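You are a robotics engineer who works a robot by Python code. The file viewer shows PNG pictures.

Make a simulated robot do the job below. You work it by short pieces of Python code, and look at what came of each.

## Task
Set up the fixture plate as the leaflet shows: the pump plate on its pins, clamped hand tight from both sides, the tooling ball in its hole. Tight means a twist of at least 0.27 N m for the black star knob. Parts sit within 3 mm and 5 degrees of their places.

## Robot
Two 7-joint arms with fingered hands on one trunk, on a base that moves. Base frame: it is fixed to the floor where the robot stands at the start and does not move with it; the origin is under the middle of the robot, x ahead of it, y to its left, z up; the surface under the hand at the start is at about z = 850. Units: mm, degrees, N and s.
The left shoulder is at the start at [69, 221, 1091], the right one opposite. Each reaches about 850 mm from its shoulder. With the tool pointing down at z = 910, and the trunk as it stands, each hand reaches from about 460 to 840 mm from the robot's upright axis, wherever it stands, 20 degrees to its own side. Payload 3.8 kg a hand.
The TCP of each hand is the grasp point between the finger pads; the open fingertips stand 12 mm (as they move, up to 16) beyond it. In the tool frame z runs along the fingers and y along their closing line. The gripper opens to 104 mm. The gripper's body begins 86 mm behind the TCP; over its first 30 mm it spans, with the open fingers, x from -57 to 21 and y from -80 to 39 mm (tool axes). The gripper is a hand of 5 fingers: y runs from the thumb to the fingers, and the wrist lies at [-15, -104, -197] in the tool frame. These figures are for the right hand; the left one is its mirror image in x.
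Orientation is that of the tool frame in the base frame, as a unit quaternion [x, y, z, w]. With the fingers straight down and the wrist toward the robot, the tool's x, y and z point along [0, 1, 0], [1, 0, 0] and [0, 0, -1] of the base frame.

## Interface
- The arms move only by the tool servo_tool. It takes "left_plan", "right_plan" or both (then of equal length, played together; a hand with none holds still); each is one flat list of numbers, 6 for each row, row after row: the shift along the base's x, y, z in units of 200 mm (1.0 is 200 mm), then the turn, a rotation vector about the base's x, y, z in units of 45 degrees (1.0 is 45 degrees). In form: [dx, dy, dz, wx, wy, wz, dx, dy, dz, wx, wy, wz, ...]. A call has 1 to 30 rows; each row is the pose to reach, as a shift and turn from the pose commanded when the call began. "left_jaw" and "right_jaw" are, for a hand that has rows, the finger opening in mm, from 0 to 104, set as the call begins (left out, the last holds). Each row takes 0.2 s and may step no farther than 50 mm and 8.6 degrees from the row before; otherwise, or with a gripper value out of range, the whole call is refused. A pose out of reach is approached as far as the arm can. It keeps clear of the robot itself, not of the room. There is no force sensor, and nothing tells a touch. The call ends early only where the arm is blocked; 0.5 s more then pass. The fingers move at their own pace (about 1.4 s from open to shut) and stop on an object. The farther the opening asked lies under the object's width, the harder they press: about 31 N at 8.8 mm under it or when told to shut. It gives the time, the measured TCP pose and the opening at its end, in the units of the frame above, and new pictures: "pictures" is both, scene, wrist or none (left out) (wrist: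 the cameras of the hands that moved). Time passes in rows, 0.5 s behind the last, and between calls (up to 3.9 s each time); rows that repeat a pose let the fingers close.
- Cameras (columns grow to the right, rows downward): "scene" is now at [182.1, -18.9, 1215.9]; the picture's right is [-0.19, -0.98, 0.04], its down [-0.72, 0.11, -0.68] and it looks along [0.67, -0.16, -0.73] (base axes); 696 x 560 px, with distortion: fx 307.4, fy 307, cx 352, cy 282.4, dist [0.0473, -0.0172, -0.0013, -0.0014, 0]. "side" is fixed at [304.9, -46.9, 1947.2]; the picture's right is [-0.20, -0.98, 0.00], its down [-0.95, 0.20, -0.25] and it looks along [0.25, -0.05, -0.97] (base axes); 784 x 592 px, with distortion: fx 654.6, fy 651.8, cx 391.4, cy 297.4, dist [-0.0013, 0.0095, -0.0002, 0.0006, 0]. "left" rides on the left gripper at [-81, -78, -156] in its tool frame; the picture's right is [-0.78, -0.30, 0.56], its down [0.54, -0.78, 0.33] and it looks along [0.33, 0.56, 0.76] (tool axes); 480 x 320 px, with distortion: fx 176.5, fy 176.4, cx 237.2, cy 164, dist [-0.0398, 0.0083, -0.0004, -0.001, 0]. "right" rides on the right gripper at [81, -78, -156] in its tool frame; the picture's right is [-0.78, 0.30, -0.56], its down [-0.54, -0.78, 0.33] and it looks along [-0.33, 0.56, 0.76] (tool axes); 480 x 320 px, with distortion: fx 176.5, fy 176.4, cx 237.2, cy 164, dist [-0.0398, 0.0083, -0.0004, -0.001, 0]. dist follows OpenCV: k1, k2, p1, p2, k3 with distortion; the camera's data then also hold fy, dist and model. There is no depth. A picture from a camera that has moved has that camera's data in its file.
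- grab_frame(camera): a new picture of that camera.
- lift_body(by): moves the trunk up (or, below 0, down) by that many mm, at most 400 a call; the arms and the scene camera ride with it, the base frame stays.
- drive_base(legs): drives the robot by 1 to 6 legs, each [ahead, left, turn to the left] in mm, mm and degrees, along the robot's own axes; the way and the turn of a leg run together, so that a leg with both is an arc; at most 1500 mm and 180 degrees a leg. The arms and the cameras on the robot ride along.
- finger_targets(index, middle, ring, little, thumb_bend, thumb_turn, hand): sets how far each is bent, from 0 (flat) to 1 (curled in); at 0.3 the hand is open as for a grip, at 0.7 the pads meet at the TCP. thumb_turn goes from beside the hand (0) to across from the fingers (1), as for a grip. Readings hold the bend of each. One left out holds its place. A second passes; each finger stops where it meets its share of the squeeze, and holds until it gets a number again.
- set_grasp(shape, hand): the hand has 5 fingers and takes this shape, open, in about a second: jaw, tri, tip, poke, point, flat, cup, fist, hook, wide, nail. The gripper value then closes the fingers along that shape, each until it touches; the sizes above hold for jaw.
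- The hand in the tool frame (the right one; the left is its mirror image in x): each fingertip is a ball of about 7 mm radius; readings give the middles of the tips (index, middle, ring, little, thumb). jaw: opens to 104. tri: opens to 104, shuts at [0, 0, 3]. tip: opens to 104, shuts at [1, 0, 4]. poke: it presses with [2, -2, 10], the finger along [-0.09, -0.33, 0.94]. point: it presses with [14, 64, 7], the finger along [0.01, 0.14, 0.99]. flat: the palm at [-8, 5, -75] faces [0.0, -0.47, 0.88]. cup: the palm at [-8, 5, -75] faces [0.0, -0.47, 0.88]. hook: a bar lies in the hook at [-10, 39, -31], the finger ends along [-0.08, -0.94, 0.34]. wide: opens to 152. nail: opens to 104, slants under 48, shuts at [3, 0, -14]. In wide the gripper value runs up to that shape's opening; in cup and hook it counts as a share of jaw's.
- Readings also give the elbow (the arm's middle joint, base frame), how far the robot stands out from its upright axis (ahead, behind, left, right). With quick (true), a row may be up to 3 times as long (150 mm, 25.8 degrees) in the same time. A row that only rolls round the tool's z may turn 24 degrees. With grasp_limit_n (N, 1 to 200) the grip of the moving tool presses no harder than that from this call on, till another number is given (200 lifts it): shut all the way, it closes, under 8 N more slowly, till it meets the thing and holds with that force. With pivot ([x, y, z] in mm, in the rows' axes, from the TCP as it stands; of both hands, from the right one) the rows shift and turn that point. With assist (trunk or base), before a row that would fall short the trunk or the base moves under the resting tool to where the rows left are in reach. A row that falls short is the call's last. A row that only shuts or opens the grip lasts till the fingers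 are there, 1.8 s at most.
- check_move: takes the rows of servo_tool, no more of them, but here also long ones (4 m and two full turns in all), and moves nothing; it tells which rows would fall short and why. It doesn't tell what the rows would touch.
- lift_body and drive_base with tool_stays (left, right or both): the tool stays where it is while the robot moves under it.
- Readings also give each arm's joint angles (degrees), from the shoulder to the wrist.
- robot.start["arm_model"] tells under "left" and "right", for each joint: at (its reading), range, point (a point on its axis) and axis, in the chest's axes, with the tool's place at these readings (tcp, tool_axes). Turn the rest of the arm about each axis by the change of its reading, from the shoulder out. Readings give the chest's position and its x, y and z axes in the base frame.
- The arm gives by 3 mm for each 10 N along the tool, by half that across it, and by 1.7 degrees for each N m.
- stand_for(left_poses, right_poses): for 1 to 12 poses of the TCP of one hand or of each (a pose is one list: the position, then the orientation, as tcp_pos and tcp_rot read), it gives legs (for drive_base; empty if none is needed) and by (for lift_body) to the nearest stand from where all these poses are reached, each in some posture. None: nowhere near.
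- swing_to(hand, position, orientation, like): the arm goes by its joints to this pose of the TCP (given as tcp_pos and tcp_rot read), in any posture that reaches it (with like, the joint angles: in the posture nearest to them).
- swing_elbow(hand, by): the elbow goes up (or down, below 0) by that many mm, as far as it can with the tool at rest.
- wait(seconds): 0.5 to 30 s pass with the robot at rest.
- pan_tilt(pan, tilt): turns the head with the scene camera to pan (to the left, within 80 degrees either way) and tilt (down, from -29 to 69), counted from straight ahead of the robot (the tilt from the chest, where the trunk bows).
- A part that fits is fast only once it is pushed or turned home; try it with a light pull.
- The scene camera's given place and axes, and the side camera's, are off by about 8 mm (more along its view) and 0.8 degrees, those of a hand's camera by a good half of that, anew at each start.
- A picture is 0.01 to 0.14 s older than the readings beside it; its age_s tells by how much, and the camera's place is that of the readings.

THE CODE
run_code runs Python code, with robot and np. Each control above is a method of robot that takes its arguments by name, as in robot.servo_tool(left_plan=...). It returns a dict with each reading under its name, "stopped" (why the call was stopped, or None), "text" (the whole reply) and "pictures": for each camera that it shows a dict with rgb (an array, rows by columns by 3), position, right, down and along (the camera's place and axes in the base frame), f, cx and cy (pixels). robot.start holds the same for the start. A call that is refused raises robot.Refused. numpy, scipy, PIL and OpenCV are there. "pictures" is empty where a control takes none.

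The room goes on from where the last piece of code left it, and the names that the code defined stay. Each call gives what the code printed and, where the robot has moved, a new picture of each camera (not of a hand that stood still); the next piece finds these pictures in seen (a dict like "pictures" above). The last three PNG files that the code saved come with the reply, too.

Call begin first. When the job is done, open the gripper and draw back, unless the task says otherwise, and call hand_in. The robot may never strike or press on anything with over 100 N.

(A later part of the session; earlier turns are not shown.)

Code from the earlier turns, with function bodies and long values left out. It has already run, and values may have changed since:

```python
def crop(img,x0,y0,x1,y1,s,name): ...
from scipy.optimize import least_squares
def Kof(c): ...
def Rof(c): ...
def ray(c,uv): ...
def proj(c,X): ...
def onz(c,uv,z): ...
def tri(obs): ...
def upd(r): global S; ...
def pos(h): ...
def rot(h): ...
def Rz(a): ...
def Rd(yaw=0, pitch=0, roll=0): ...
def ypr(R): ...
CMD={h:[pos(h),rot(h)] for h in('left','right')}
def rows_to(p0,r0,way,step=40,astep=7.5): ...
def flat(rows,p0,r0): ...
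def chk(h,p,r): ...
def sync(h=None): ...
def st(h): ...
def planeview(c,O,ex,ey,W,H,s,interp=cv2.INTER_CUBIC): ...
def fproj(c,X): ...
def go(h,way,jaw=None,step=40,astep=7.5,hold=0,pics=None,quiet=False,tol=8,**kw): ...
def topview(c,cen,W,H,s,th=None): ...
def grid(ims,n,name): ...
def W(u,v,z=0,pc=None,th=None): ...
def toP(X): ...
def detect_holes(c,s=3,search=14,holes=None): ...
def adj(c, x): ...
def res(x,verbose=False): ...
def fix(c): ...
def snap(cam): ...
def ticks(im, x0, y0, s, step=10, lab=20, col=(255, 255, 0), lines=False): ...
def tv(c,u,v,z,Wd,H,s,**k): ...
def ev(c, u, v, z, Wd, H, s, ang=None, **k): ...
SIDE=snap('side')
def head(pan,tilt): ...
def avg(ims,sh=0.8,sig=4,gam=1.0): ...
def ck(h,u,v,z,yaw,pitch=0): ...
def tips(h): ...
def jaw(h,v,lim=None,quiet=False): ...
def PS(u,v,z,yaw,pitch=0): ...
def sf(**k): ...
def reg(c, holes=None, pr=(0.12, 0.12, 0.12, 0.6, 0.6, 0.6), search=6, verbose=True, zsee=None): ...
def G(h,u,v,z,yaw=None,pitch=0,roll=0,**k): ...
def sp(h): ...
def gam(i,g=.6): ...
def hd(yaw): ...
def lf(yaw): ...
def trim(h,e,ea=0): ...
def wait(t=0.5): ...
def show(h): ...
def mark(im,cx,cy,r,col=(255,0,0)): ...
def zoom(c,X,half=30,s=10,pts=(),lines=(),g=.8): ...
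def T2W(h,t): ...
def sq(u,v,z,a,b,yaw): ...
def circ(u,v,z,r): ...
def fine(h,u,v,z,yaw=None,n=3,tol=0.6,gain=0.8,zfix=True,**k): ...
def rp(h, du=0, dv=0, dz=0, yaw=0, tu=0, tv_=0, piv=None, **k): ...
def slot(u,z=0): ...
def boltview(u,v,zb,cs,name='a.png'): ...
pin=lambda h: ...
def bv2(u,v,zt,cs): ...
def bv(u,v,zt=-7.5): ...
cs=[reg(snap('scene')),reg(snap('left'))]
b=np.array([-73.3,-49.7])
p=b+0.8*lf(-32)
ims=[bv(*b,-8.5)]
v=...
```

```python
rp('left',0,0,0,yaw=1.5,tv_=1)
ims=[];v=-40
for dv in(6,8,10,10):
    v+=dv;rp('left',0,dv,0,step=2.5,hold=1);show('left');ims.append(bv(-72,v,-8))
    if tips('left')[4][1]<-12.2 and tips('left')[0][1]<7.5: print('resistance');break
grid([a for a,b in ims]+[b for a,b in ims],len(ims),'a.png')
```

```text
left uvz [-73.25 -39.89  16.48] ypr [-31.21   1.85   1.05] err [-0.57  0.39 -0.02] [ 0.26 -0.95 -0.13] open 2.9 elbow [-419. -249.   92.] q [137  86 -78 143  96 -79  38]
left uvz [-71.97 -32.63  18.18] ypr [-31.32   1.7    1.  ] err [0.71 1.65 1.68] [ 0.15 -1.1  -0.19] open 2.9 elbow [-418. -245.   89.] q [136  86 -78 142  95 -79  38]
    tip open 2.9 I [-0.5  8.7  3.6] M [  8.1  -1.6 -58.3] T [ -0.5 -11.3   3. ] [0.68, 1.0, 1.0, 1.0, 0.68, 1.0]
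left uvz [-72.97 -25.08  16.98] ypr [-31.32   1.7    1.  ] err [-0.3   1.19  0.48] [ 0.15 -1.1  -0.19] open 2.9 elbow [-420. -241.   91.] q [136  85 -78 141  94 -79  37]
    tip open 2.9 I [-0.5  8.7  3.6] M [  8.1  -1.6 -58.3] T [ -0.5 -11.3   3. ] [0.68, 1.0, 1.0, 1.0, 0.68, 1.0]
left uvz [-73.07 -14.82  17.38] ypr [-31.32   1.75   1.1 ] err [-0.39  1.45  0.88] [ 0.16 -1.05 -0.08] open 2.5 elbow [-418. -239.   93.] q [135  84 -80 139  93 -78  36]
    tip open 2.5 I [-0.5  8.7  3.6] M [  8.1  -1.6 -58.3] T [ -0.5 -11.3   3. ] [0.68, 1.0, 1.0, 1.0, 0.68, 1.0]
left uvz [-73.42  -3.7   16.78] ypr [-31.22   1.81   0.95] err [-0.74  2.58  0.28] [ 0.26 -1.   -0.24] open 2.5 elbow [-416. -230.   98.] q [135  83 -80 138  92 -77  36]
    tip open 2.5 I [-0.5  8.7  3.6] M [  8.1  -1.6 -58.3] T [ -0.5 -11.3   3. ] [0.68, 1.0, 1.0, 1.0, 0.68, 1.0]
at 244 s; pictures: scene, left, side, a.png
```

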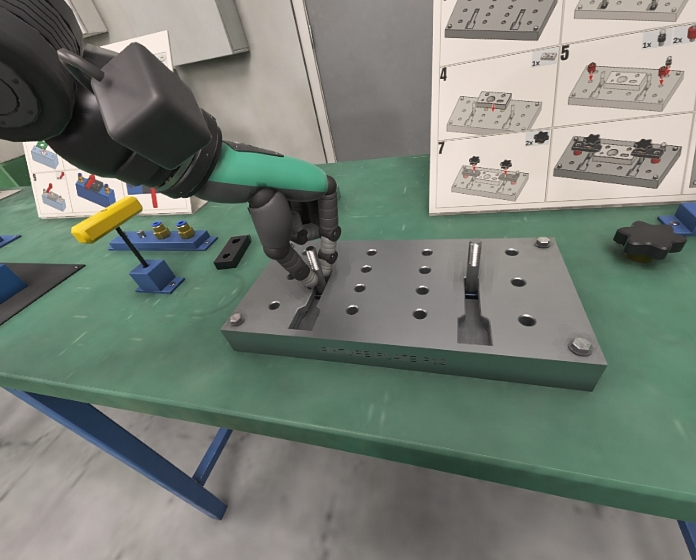

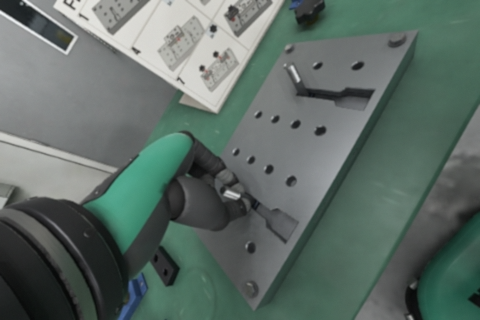

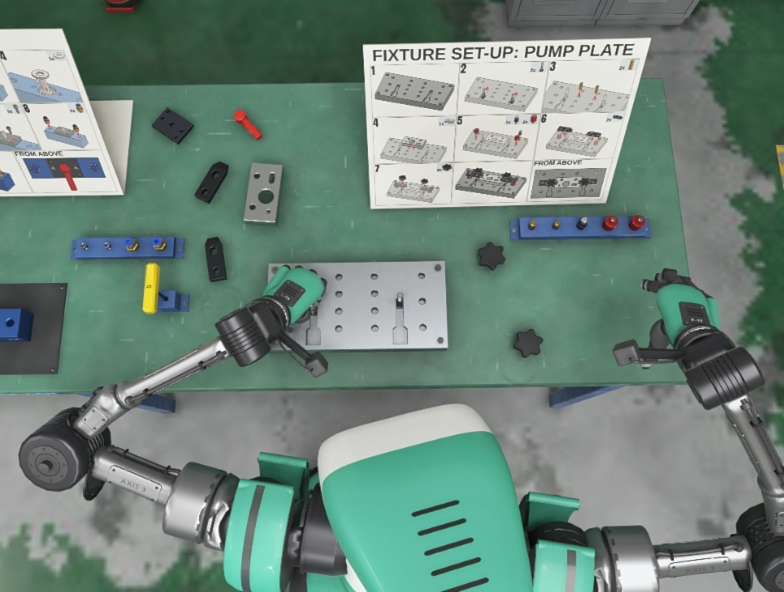

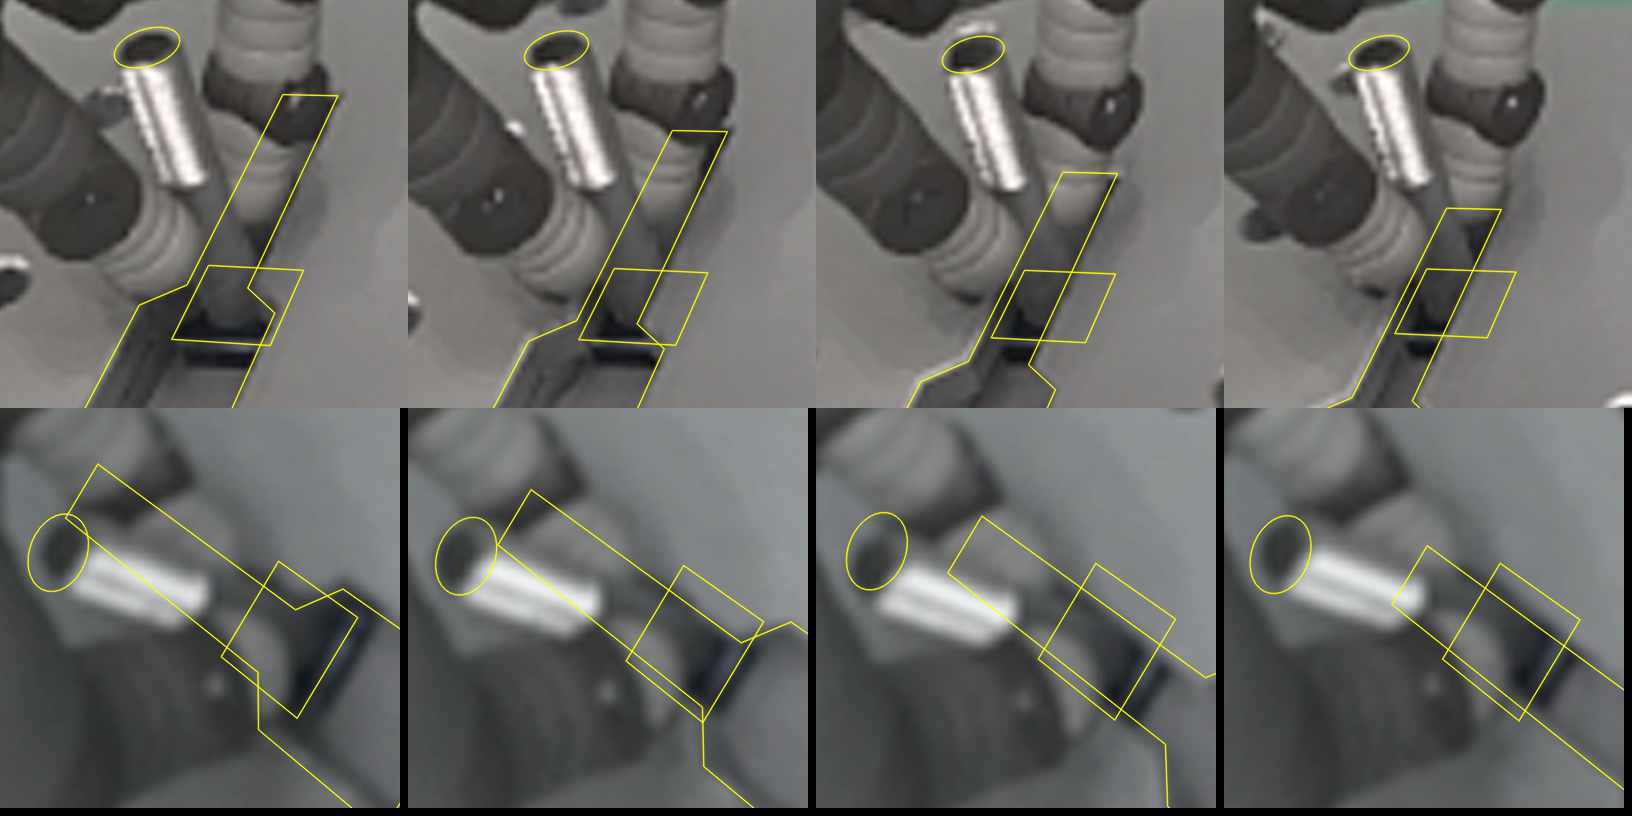

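```python
rp('left',0,9,0,step=2.5,hold=1);show('left')
rp('left',0,2.8,0,step=1.5,hold=1);show('left')
rp('left',0,-0.5,-0.5,hold=1)
jaw('left',30);wait(0.5)
rp('left',0,0,70,step=15)
G('left',-130,10,110,-30)
c1=reg(snap('scene'));c2=reg(snap('left'))
grid([zoom(k,W(u,5,18),n,s,[],[slot(u),circ(u,5,0,4.8),circ(u,5,44,4.8)]) for u in(-72,72) for k,n,s in((c1,35,6),(c2,21,10))],4,'a.png')
```

```text
left uvz [-73.06   4.71  16.08] ypr [-31.22   1.81   0.95] err [-0.38  1.99 -0.42] [ 0.26 -1.   -0.24] open 2.5 elbow [-413. -227.   94.] q [134  82 -80 136  91 -77  35]
    tip open 2.5 I [-0.5  8.7  3.6] M [  8.1  -1.6 -58.3] T [ -0.5 -11.3   3. ] [0.68, 1.0, 1.0, 1.0, 0.68, 1.0]
left uvz [-72.6    7.14  16.98] ypr [-31.22   1.7    1.  ] err [0.08 1.61 0.48] [ 0.26 -1.1  -0.19] open 2.5 elbow [-413. -225.   97.] q [134  82 -80 135  91 -77  34]
    tip open 2.5 I [-0.5  8.7  3.6] M [  8.1  -1.6 -58.3] T [ -0.5 -11.3   3. ] [0.68, 1.0, 1.0, 1.0, 0.68, 1.0]
left uvz [-72.5    7.16  16.78] ypr [-31.32   1.85   1.06] err [0.18 2.13 0.78] [ 0.16 -0.95 -0.13] open 2.5 elbow [-413. -225.   97.] q [134  82 -80 136  91 -77  34]
tip 30 -> 30.1 [[-0.5, 21.6, 3.5], [8.2, -3.8, -49.3], [25.0, -6.9, -55.9], [35.9, -7.4, -62.9], [0.0, -23.4, 2.8]] [0.58, 0.94, 0.95, 0.97, 0.6, 1.0] {} None
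left uvz [-73.34   7.3   87.48] ypr [-31.32   1.96   1.01] err [-0.67  2.28  1.48] [ 0.16 -0.84 -0.18] open 30.1 elbow [-400. -204.  120.] q [139  76 -75 127  98 -85  33]
left uvz [-130.49   12.57  109.88] ypr [-29.69  -0.76  -0.28] err [-0.49  2.57 -0.12] [ 0.31 -0.76 -0.28] open 30.1 elbow [-410. -224.  116.] q [139  80 -72 120 103 -91  25]
reg scene 14 rms 0.05 plate seen off by [0.09 0.08] cam shift [0.38 0.19 0.1 ]
reg left 14 rms 0.08 plate seen off by [-0.1  -0.55] cam shift [0.55 0.21 0.1 ]
at 251 s; pictures: scene, left, side, a.png
```

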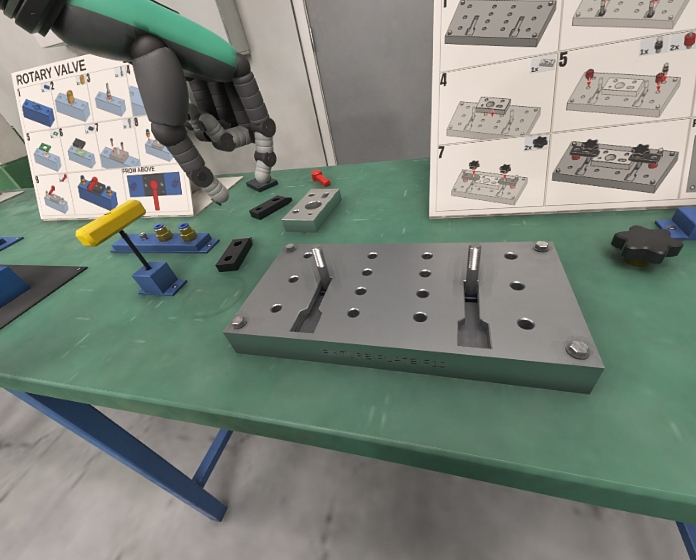

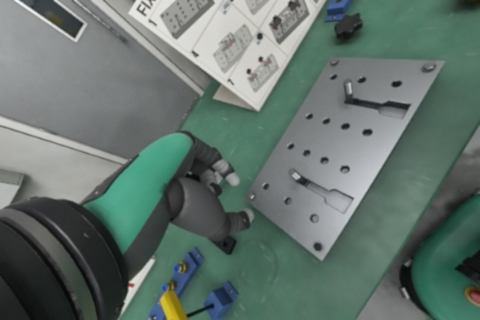

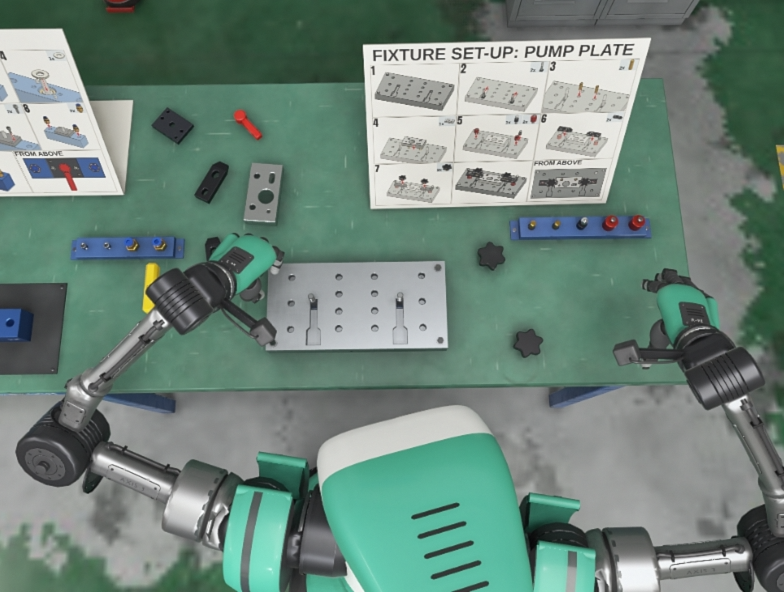

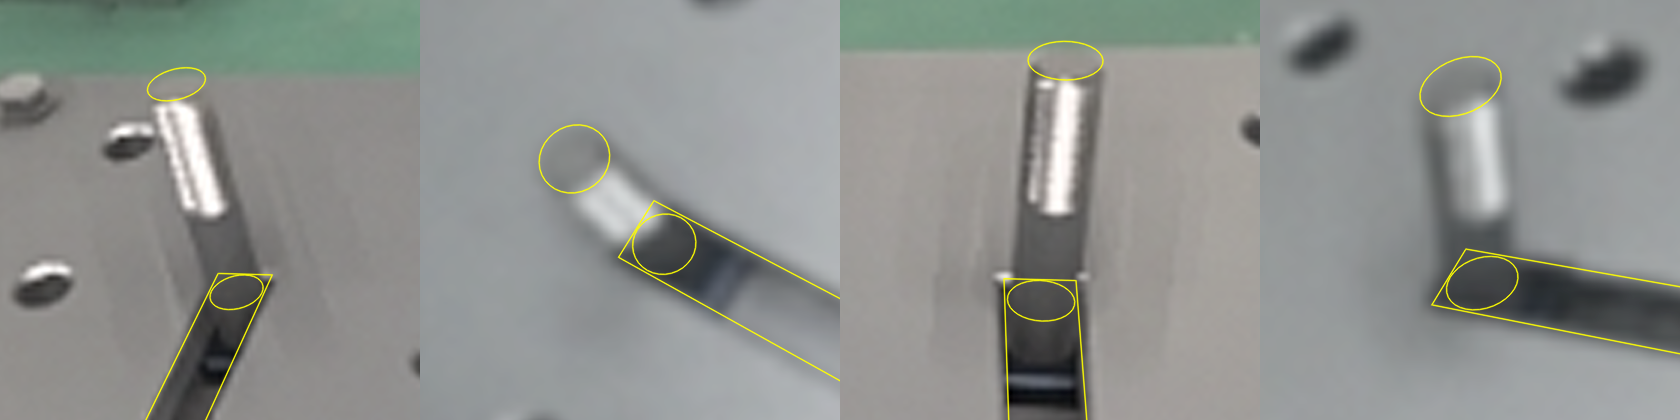

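```python
trim('left',[-0.4,2.0,0.4],0.2)
G('left',-190,40,130,-30)
upd(robot.set_grasp(shape='tip',hand='right'));jaw('right',28)
G('right',380,20,120,10)
e=toP(pos('right'))-toP(CMD['right'][0]);trim('right',e)
G('right',300,120,60,10,step=25)
RK=[snap('right'),head(-5,15),snap('side')]
def cyl(u,v,z0,z1,r): return [circ(u,v,z0,r),circ(u,v,z1,r)]
items=lambda: cyl(299,132,-12,7,4)+cyl(340,132,-12,7,4)
grid([zoom(c,W(320,132,-2),n,s,[],items()) for c,n,s in zip(RK,(30,30,22),(9,9,12))],3,'a.png')
```

```text
left uvz [-189.79   39.11  130.88] ypr [-29.69  -0.81  -0.38] err [ 0.21 -0.89  0.88] [ 0.31 -0.81 -0.38] open 30.1 elbow [-416. -229.  110.] q [138  81 -70 109 103 -95  13]
tip 28 -> 26.4 [[-0.1, 19.5, 3.5], [-9.2, -2.6, -47.1], [-25.5, -6.7, -55.0], [-35.5, -7.5, -61.5], [-0.4, -21.8, 3.2]] [0.59, 0.93, 0.95, 0.96, 0.59, 1.0] {} None
right uvz [381.82  20.44 120.28] ypr [10.12 -0.08 -0.08] err [1.82 0.44 0.28] [ 0.12 -0.08 -0.08] open 26.4 elbow [ 562. -315.  141.] q [139  64 -78 104  96 -87  24]
right uvz [299.73 119.21  60.48] ypr [10.12 -0.08 -0.08] err [-0.27 -0.79  0.48] [ 0.12 -0.08 -0.08] open 26.4 elbow [ 515. -230.  148.] q [132  46 -84  94  86 -76  31]
at 260 s; pictures: scene, right, left, side, a.png
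```

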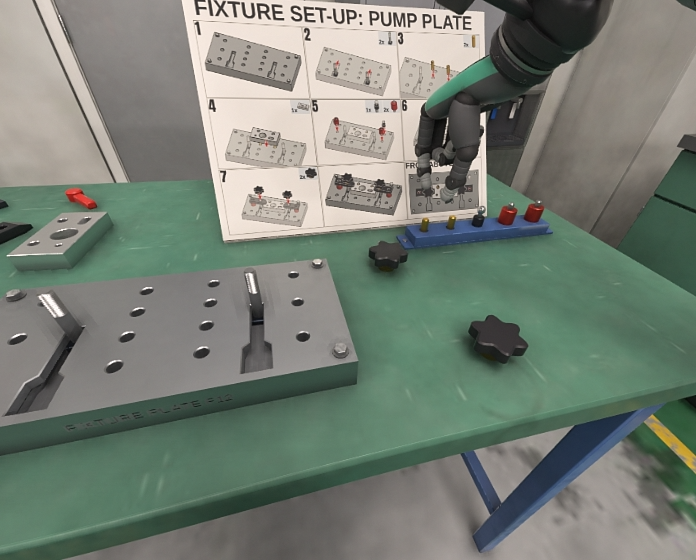

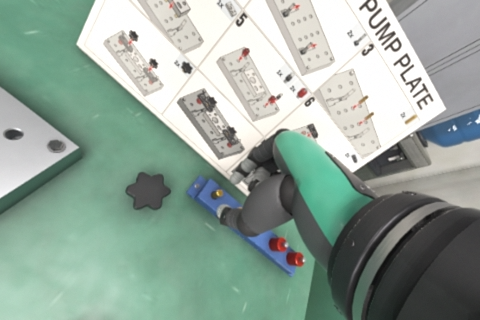

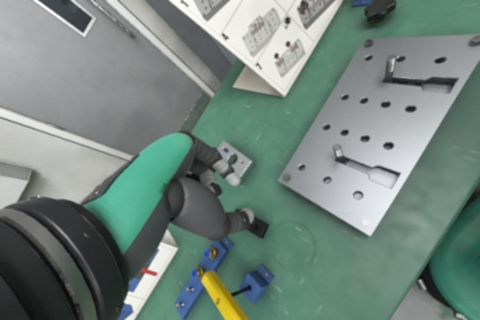

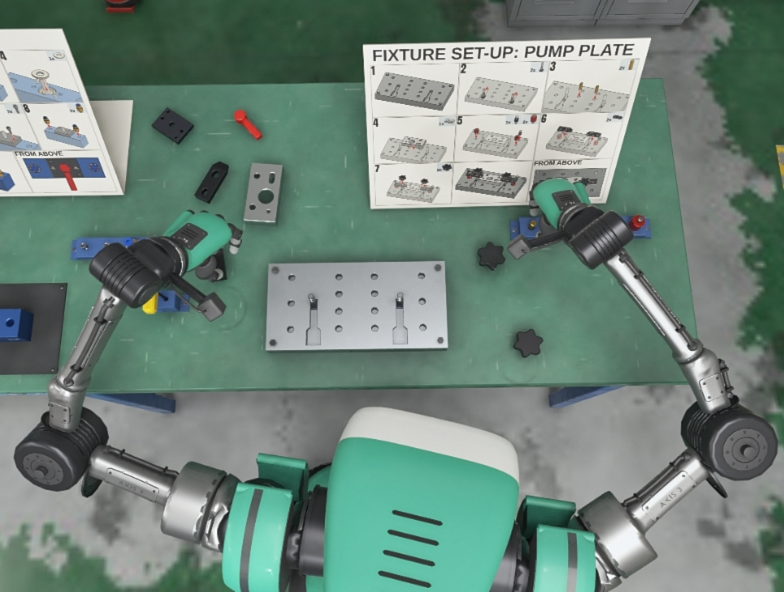

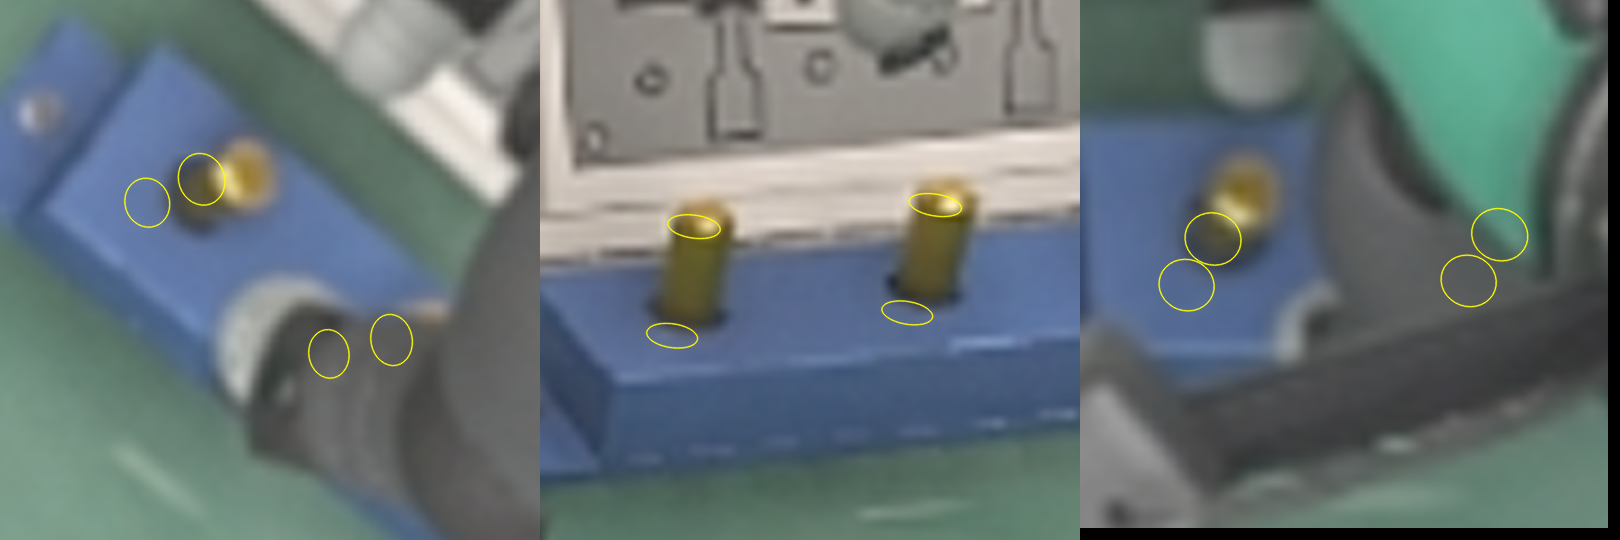

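```python
def unz(c,X,half,s,p,off=(0,0)):
    u,v=fproj(c,X)[0];return (c,np.array([int(round(u))-half+(p[0]-off[0])/s,int(round(v))-half+(p[1]-off[1])/s]))
X0=W(320,132,-2)
for a,b,c in[((247,176),(705,210),(1248,188)),((197,205),(686,312),(1223,240))]:
    X,e=tri([unz(RK[0],X0,30,9,a),unz(RK[1],X0,30,9,b,(540,0)),unz(RK[2],X0,22,12,c,(1080,0))]);print(toP(X),e)
RP=[(303.5,138.3),(345,138.3),(388,138.3),(436,138.3),(481,138.3)]
items=lambda: cyl(*RP[0],-12,5,4)+cyl(*RP[1],-12,5,4)+cyl(*RP[2],-12,0,7.5)+[circ(*RP[2],12,6)]+cyl(*RP[3],-12,10,11)+cyl(*RP[4],-12,10,11)+[circ(*RP[3],18,4),circ(*RP[4],18,4)]
def zoom2(c,X,hw,hh,s,lines=(),g=.8):
    h=max(hw,hh);im=zoom(c,X,h,s,[],lines,g);return im[(h-hh)*s:(h+hh)*s,(h-hw)*s:(h+hw)*s]
grid([zoom2(RK[1],W(385,138,0),75,25,10,items()),zoom2(SIDE,W(392,138,0),66,20,11,items())],1,'a.png')
```

```text
[305.09 139.46   5.31] [0.84, 0.33, 0.45]
[305.22 138.28 -12.01] [1.02, 0.62, 0.38]
at 260 s; pictures: a.png
```

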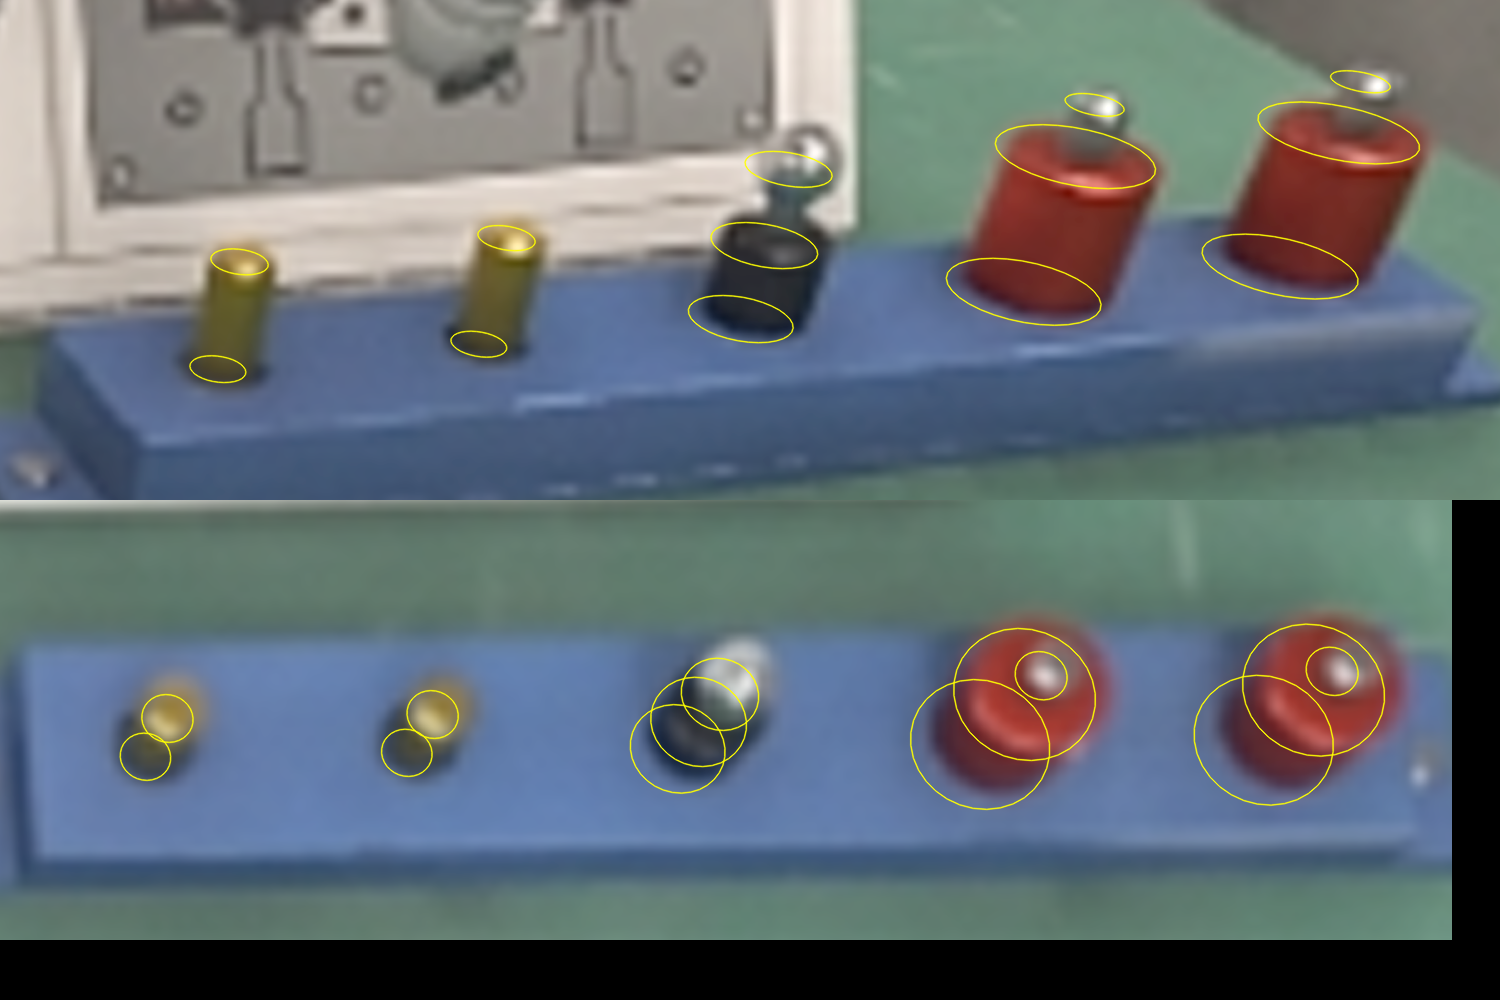

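```python
RP=[(305.2,139.5),(347,140),(391,140.5),(439,141),(484.5,141)]
b=np.array(RP[0]);p=b-0.8*lf(15)
G('right',*p,30,15,step=15)
fine('right',*p,3.7,15,step=8)
def pv(h,b,z0,z1,r,cs=None,n=22,s=12):
    cs=cs or [snap(h),snap('scene')]
    tp=[(T2W(h,tips(h)[i]),7) for i in(0,4)]
    return [zoom(c,W(*b,(z0+z1)/2),n,s,tp,cyl(*b,z0,z1,r)) for c in cs]
grid(pv('right',b,-12,5.5,4.7),2,'a.png');show('right')
```

```text
right uvz [306.34 138.76  30.68] ypr [14.91 -0.17 -0.16] err [ 0.37 -0.94  0.68] [-0.09 -0.17 -0.16] open 26.4 elbow [ 514. -224.  133.] q [127  46 -84  90  86 -72  23]
right uvz [304.39 138.3    3.88] ypr [14.91 -0.17 -0.16] err [-1.58 -1.41  0.18] [-0.09 -0.17 -0.16] open 26.4 elbow [ 517. -229.  125.] q [126  47 -86  93  85 -69  24]
right uvz [307.01 138.99   4.68] ypr [14.91 -0.08 -0.08] err [ 1.04 -0.71  0.98] [-0.09 -0.08 -0.08] open 26.4 elbow [ 517. -229.  125.] q [126  47 -86  92  85 -69  24]
right uvz [304.87 140.12   3.08] ypr [15.07 -0.08 -0.08] err [-1.11  0.41 -0.62] [ 0.07 -0.08 -0.08] open 26.4 elbow [ 515. -224.  124.] q [126  47 -86  92  85 -69  24]
right uvz [306.7  139.55   4.28] ypr [15.07 -0.08 -0.08] err [ 0.73 -0.16  0.58] [ 0.07 -0.08 -0.08] open 26.4 elbow [ 520. -230.  124.] q [126  47 -86  92  85 -69  24]
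    tip open 26.4 I [-0.4 20.6  3.5] M [ -9.2  -2.6 -47.1] T [ -0.4 -21.8   3.2] [0.59, 0.93, 0.95, 0.96, 0.59, 1.0]
at 264 s; pictures: scene, right, side, a.png
```

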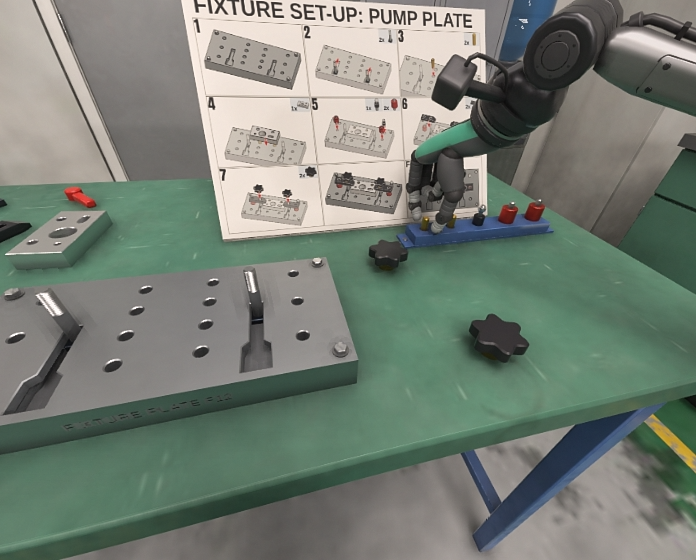

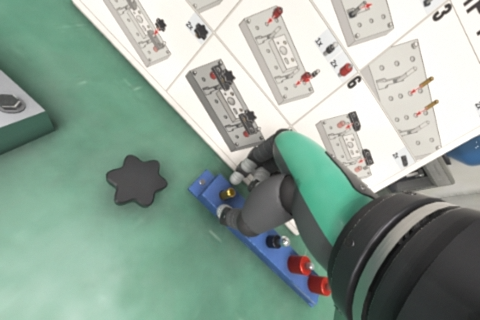

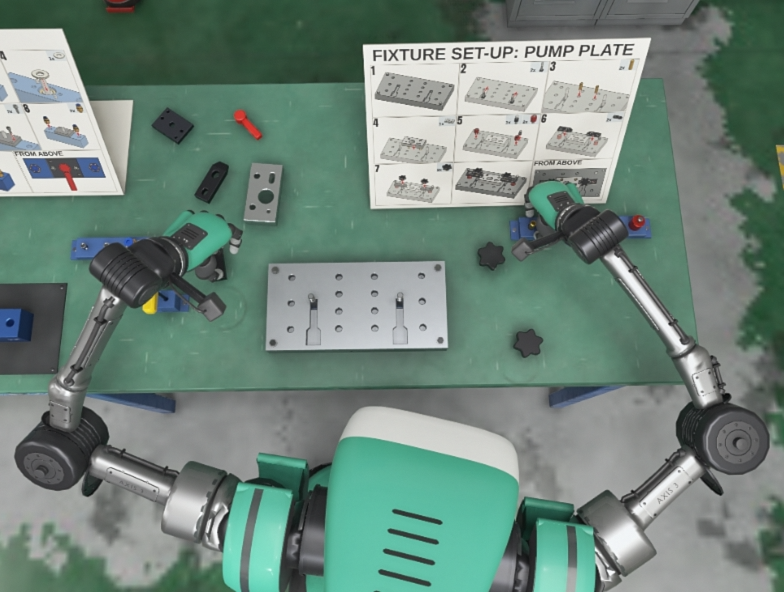

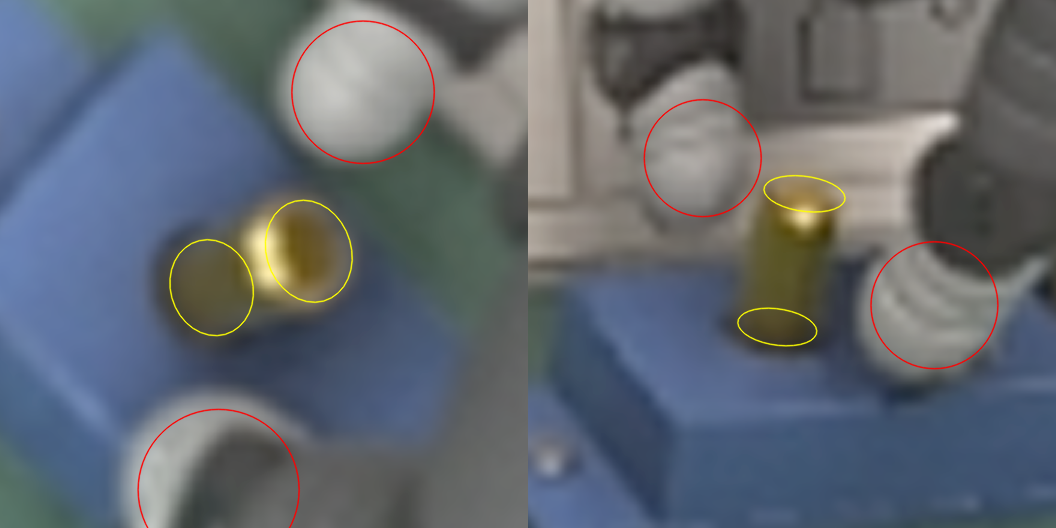

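```python
trim('right',[0.3,-0.1,0.2]);G('right',*p,3.7,hold=1)
jaw('right',0,lim=6);jaw('right',0,lim=10)
rp('right',0,0,8,step=2);show('right');ims=pv('right',b,-12,13.5,4.7)
rp('right',0,0,20,step=3);show('right');ims+=pv('right',b,1.5,33.5,4.7)
grid(ims,4,'a.png')
```

```text
right uvz [306.61 139.53   4.68] ypr [15.07 -0.08 -0.08] err [ 0.63 -0.18  0.98] [ 0.07 -0.08 -0.08] open 26.4 elbow [ 518. -228.  124.] q [126  47 -86  92  85 -69  24]
tip 0 -> 4.7 [[1.4, 7.1, 4.5], [-9.0, -2.6, -53.4], [-25.2, -7.1, -61.7], [-35.7, -8.2, -67.1], [0.1, -13.8, 2.8]] [0.68, 0.96, 0.99, 1.0, 0.66, 1.0] {} None
tip 0 -> 2.8 [[1.4, 7.1, 4.5], [-8.4, -1.8, -57.1], [-25.0, -7.3, -64.5], [-36.2, -5.8, -70.6], [-0.3, -11.9, 3.0]] [0.67, 1.0, 1.0, 1.0, 0.66, 1.0] {} None
right uvz [305.64 140.36  12.58] ypr [15.07  0.08 -0.08] err [-0.34  0.66  0.88] [ 0.07  0.08 -0.08] open 1.9 elbow [ 516. -227.  125.] q [126  46 -85  92  86 -70  23]
    tip open 1.9 I [1.4 7.1 4.5] M [ -8.4  -1.8 -57.1] T [  1.4 -13.6   2.6] [0.67, 1.0, 1.0, 1.0, 0.67, 1.0]
right uvz [305.49 139.52  31.78] ypr [15.07 -0.08 -0.08] err [-0.48 -0.19  0.08] [ 0.07 -0.08 -0.08] open 1.8 elbow [ 511. -225.  132.] q [128  45 -84  90  87 -72  22]
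    tip open 1.8 I [1.4 7.1 4.5] M [ -8.4  -1.8 -57.1] T [  2.  -12.8   3.7] [0.68, 1.0, 1.0, 1.0, 0.67, 1.0]
at 270 s; pictures: scene, right, side
```

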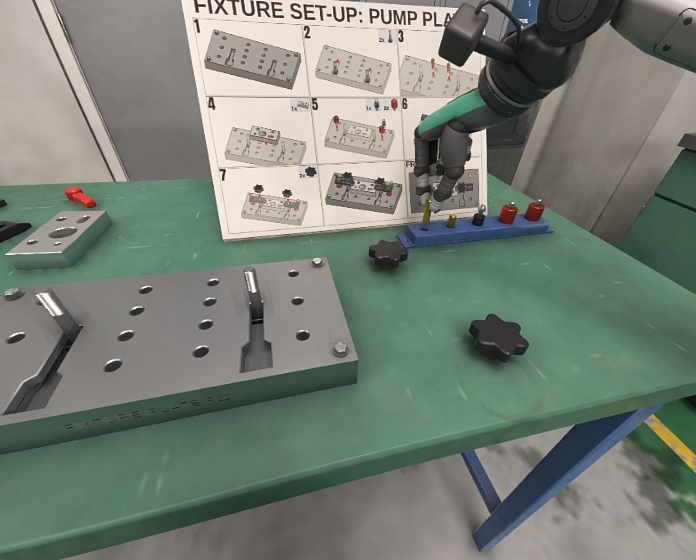

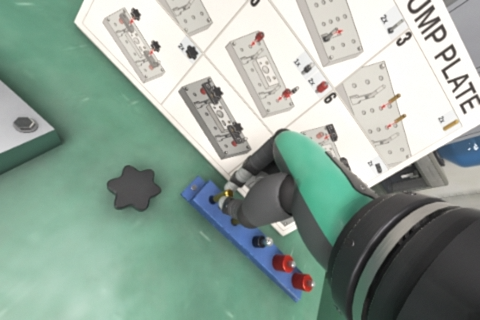

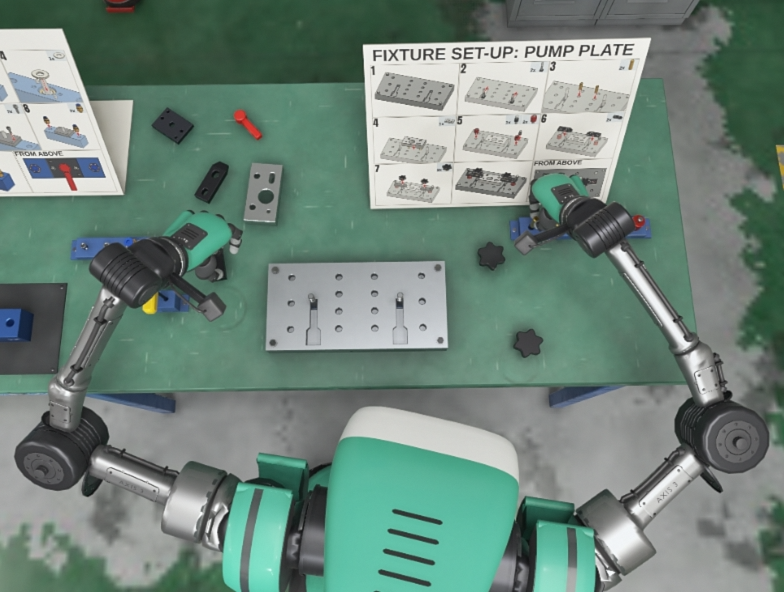

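```python
G('right',300,120,100,step=20)
upd(robot.pan_tilt(pan=20,tilt=20))
G('right',-30,20,100,15,step=35)
G('right',-30,23,45,15,step=15,hold=1);show('right')
cs=[reg(snap('right')),reg(snap('scene')),reg(snap('left'))]
def pv2(cs,b,z0,z1,r,hole,sz=520):
    out=[]
    for c in cs:
        d=np.linalg.norm(c['position']-W(*b,z0));n=int(c['f']/d*(max(z1,30)*0.45+12));
        out.append(zoom(c,W(*b,z1/2),n,max(1,sz//(2*n)),[],cyl(*b,z0,z1,r)+[circ(*hole,0,6.2)]))
    return out
grid(pv2(cs,(-30,20),14,46,4.7,(-30,20)),3,'a.png')
for c in cs: print(toP(c['position']))
```

```text
right uvz [300.4  119.95  99.98] ypr [15.07  0.08 -0.08] err [ 0.4  -0.05 -0.02] [ 0.07  0.08 -0.08] open 1.8 elbow [ 503. -233.  165.] q [135  44 -83  87  92 -78  22]
right uvz [-29.2   21.48  99.78] ypr [14.91 -0.25 -0.07] err [ 0.8   1.48 -0.22] [-0.09 -0.25 -0.07] open 1.9 elbow [ 319. -160.  229.] q [145   3 -83  87  88 -83  63]
right uvz [-30.57  22.85  43.48] ypr [15.07 -0.08 -0.08] err [-0.57 -0.15 -1.52] [ 0.07 -0.08 -0.08] open 1.9 elbow [ 330. -152.  210.] q [141   4 -87  93  84 -78  68]
    tip open 1.9 I [3.3 6.4 5.1] M [ -8.4  -1.8 -57.1] T [  2.4 -12.4   2.7] [0.68, 1.0, 1.0, 1.0, 0.67, 1.0]
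reg right 12 rms 0.12 plate seen off by [-0.37  0.06] cam shift [-0.01  0.32  0.71]
reg scene 14 rms 0.06 plate seen off by [ 0.08 -0.01] cam shift [ 0.03  0.34 -0.08]
reg left 10 rms 0.12 plate seen off by [-0.83 -1.12] cam shift [ 0.56 -0.68 -0.4 ]
[-85.86 -75.73 206.2 ]
[  58.2  -227.1   195.33]
[-157.46  -68.94  287.51]
at 276 s; pictures: scene, right, side, a.png
```

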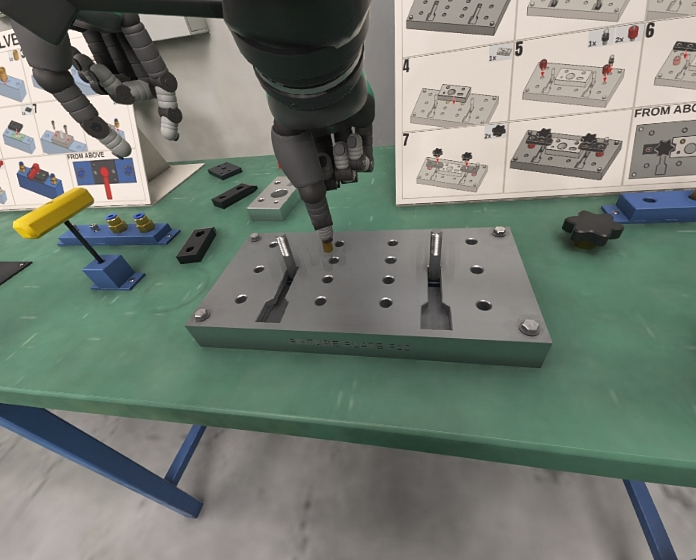

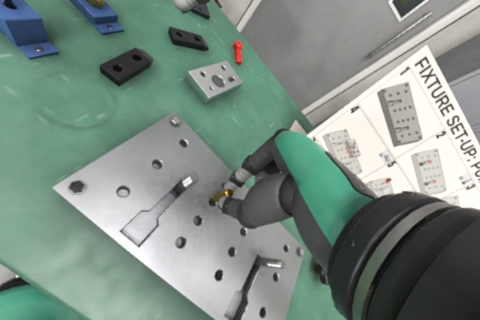

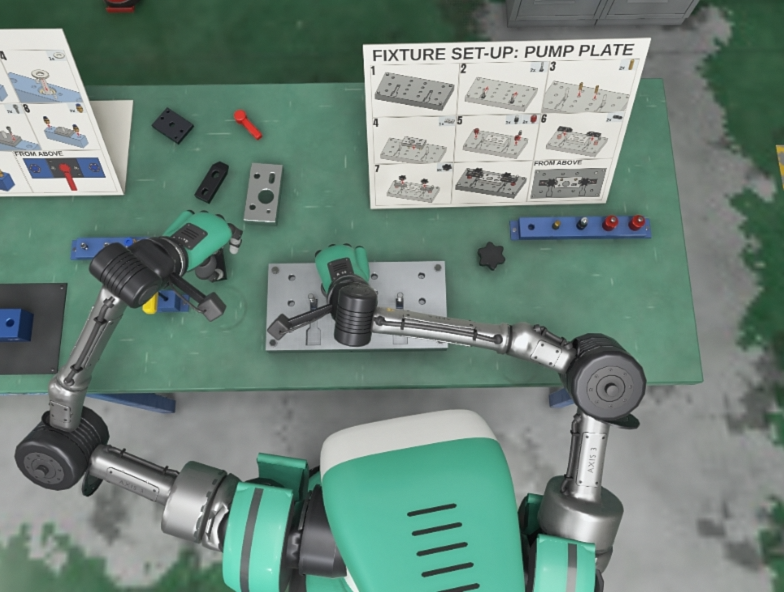

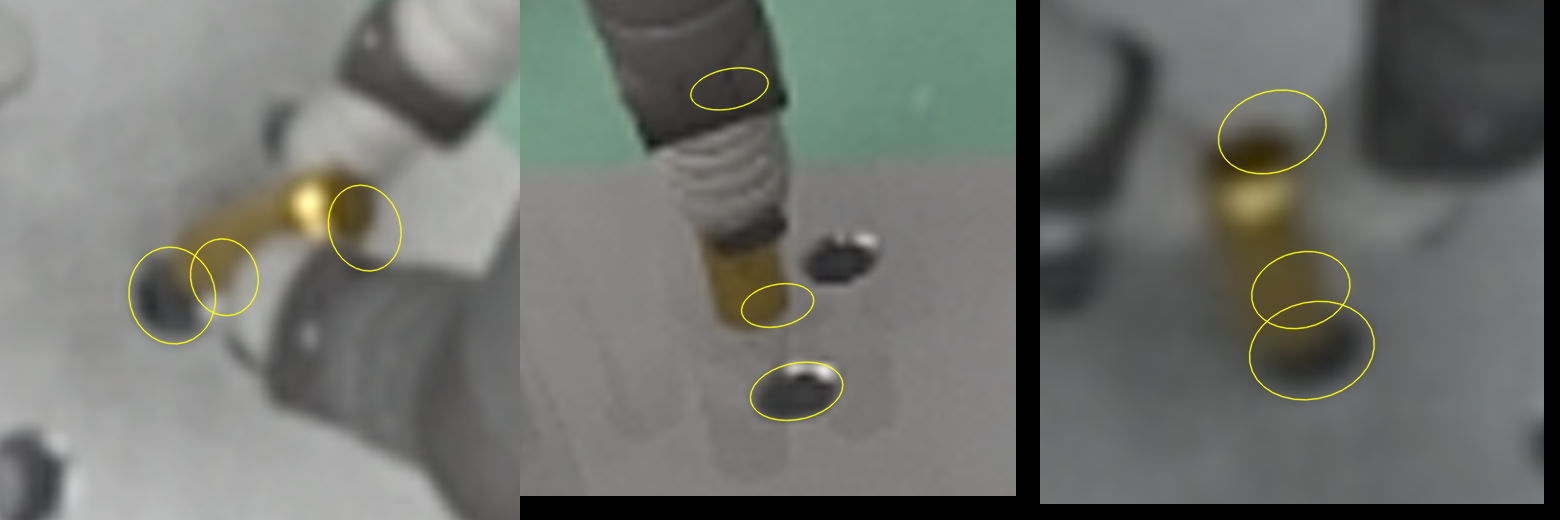

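```python
def cylpts(A,B,r,ch=1.0,n=24):
    d=(B-A)/np.linalg.norm(B-A);e=np.cross(d,[1,0,0.]);e/=np.linalg.norm(e);f=np.cross(d,e)
    t=np.linspace(0,2*np.pi,n,endpoint=False)[:,None];q=np.cos(t)*e+np.sin(t)*f
    return np.r_[A+q*(r-ch),A+d*ch+q*r,B-d*ch+q*r,B+q*(r-ch)]
from scipy.spatial import ConvexHull
def sdist(c,X,px):
    eq=ConvexHull(fproj(c,X)).equations;return (px@eq[:,:2].T+eq[:,2]).max(1)
def hullline(c,X): 
    p=fproj(c,X);i=ConvexHull(p).vertices;return X[np.r_[i,i[0]]]
def brass(im):
    im=im.astype(float);return np.clip(((im[...,0]+im[...,1])/2-im[...,2]-6)/38,0,1)*(im[...,0]>im[...,1]-4)
def fitpin(cs,b,zb,L=32,r=4.8,freeL=False,score=brass,h='right'):
    D=[]
    for c in cs:
        u,v=np.round(fproj(c,W(*b,zb+L/2))[0]).astype(int);n=int(c['f']/np.linalg.norm(c['position']-W(*b,zb))*(L/2+14))
        yy,xx=np.mgrid[v-n:v+n,u-n:u+n];m=score(c['rgb'][v-n:v+n,u-n:u+n]);px=np.c_[xx.ravel(),yy.ravel()].astype(float)
        w=np.ones(len(px))
        # pixels covered by the thumb or index, if these are nearer than the pin, count only when brass
        for i,sg in((4,-1),(0,1)):
            t=tips(h)[i];A=T2W(h,t+[0,0,2]);B=T2W(h,t+[0,sg*24,-34])
            if np.linalg.norm(A-c['position'])<np.linalg.norm(T2W(h,pin(h))-c['position'])+3:
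                X=np.r_[cylpts(A+(A-B)/np.linalg.norm(A-B)*(12 if i==4 else 8),B,9 if i==4 else 8,3)]
                w[(sdist(c,X,px)<0.5)&(m.ravel()<0.5)]=0
        D.append((c,px,m.ravel(),w))
    def geo(x):
        d=np.array([x[3],x[4],57.3]);d/=np.linalg.norm(d);A=x[:3];B=A+d*(x[5] if freeL else L)
        return W(*A),W(*B)
    def f(x):
        X=cylpts(*geo(x),x[6] if freeL else r,1.2)
        return np.concatenate([(1/(1+np.exp(np.clip(sdist(c,X,px)/0.6,-30,30)))-m)*w for c,px,m,w in D]+[(x[5:]-[L,r])*0.05,x[3:5]*0.03])
    s=least_squares(f,[*b,zb,0,0,L,r],diff_step=None,x_scale=1,loss='soft_l1',f_scale=0.4);x=s.x
    print('tip',x[:3],'lean of top to +u,+v (deg)',x[3:5],'L,r',x[5:])
    X=cylpts(*geo(x),x[6] if freeL else r,1.2)
    return x,X
def pinview(cs,X,hole,name='a.png',sz=500):
    out=[]
    for c in cs:
        d=np.linalg.norm(c['position']-X.mean(0));n=int(c['f']/d*30)
        out.append(zoom(c,X.mean(0)-[0,0,6],n,max(1,sz//(2*n)),[],[hullline(c,X),circ(*hole,0,6.2)]))
    grid(out,len(out),name)
x_,X=fitpin(cs,(-33,21),12,freeL=True);pinview(cs,X,(-30,20))
```

```text
tip [-33.01  19.75  13.1 ] lean of top to +u,+v (deg) [-3.74 -1.29] L,r [34.12  4.04]
at 276 s; pictures: a.png
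```

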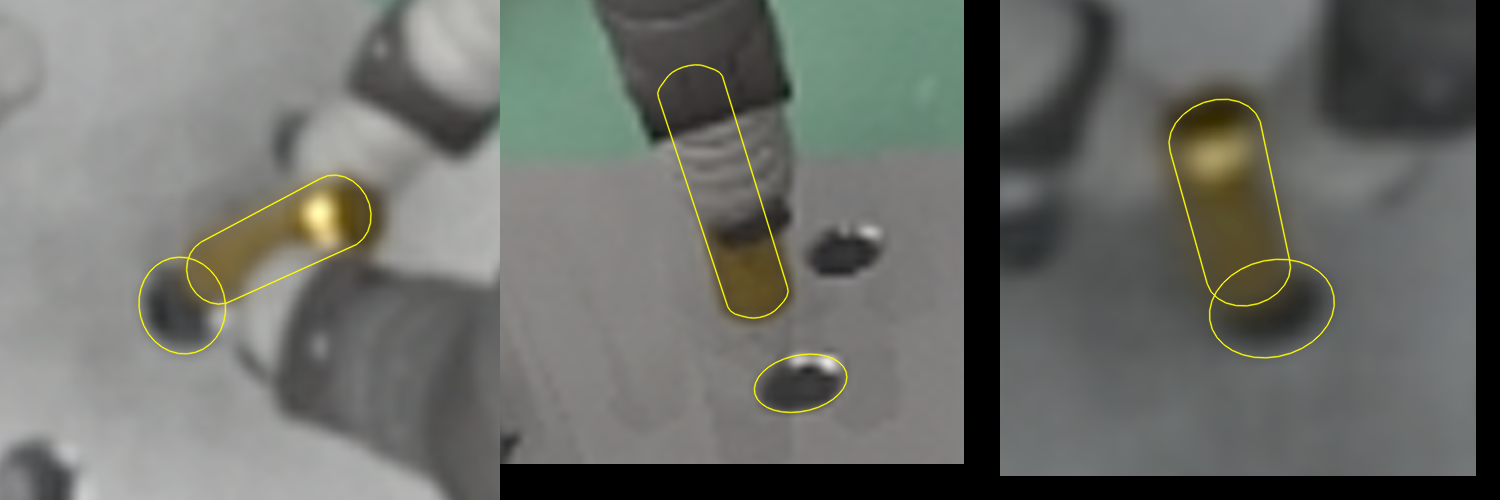

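```python
def brass(im):
    im=im.astype(float);return np.clip(((im[...,0]+im[...,1])/2-im[...,2]-3)/30,0,1)*(im[...,0]>im[...,1]-4)
def align(h,x,hole,zt,g=1.0):
    rp(h,hole[0]-x[0],hole[1]-x[1],zt-x[2],tu=x[3]*g,tv_=x[4]*g,piv=x[:3],step=4,hold=1)
hole=(-30,20)
align('right',np.r_[x_[:2],12.3,x_[3:]],hole,4);show('right')
cs=[reg(snap(k),verbose=False) for k in('right','scene','left')]
x_,X=fitpin(cs,hole,4,L=35.5,r=4.7);pinview(cs,X,hole)
```

```text
right uvz [-24.31  24.73  36.98] ypr [14.98 -0.26  3.82] err [0.55 0.75 0.62] [-0.01  0.02 -0.12] open 1.9 elbow [ 344. -147.  200.] q [138   8 -87  96  83 -76  70]
    tip open 1.9 I [3.3 6.4 5.1] M [ -8.4  -1.8 -57.1] T [  2.4 -12.4   2.7] [0.68, 1.0, 1.0, 1.0, 0.67, 1.0]
tip [-28.85  20.7    6.67] lean of top to +u,+v (deg) [-1.98 -4.85] L,r [35.5  4.7]
at 277 s; pictures: scene, right, side, a.png
```

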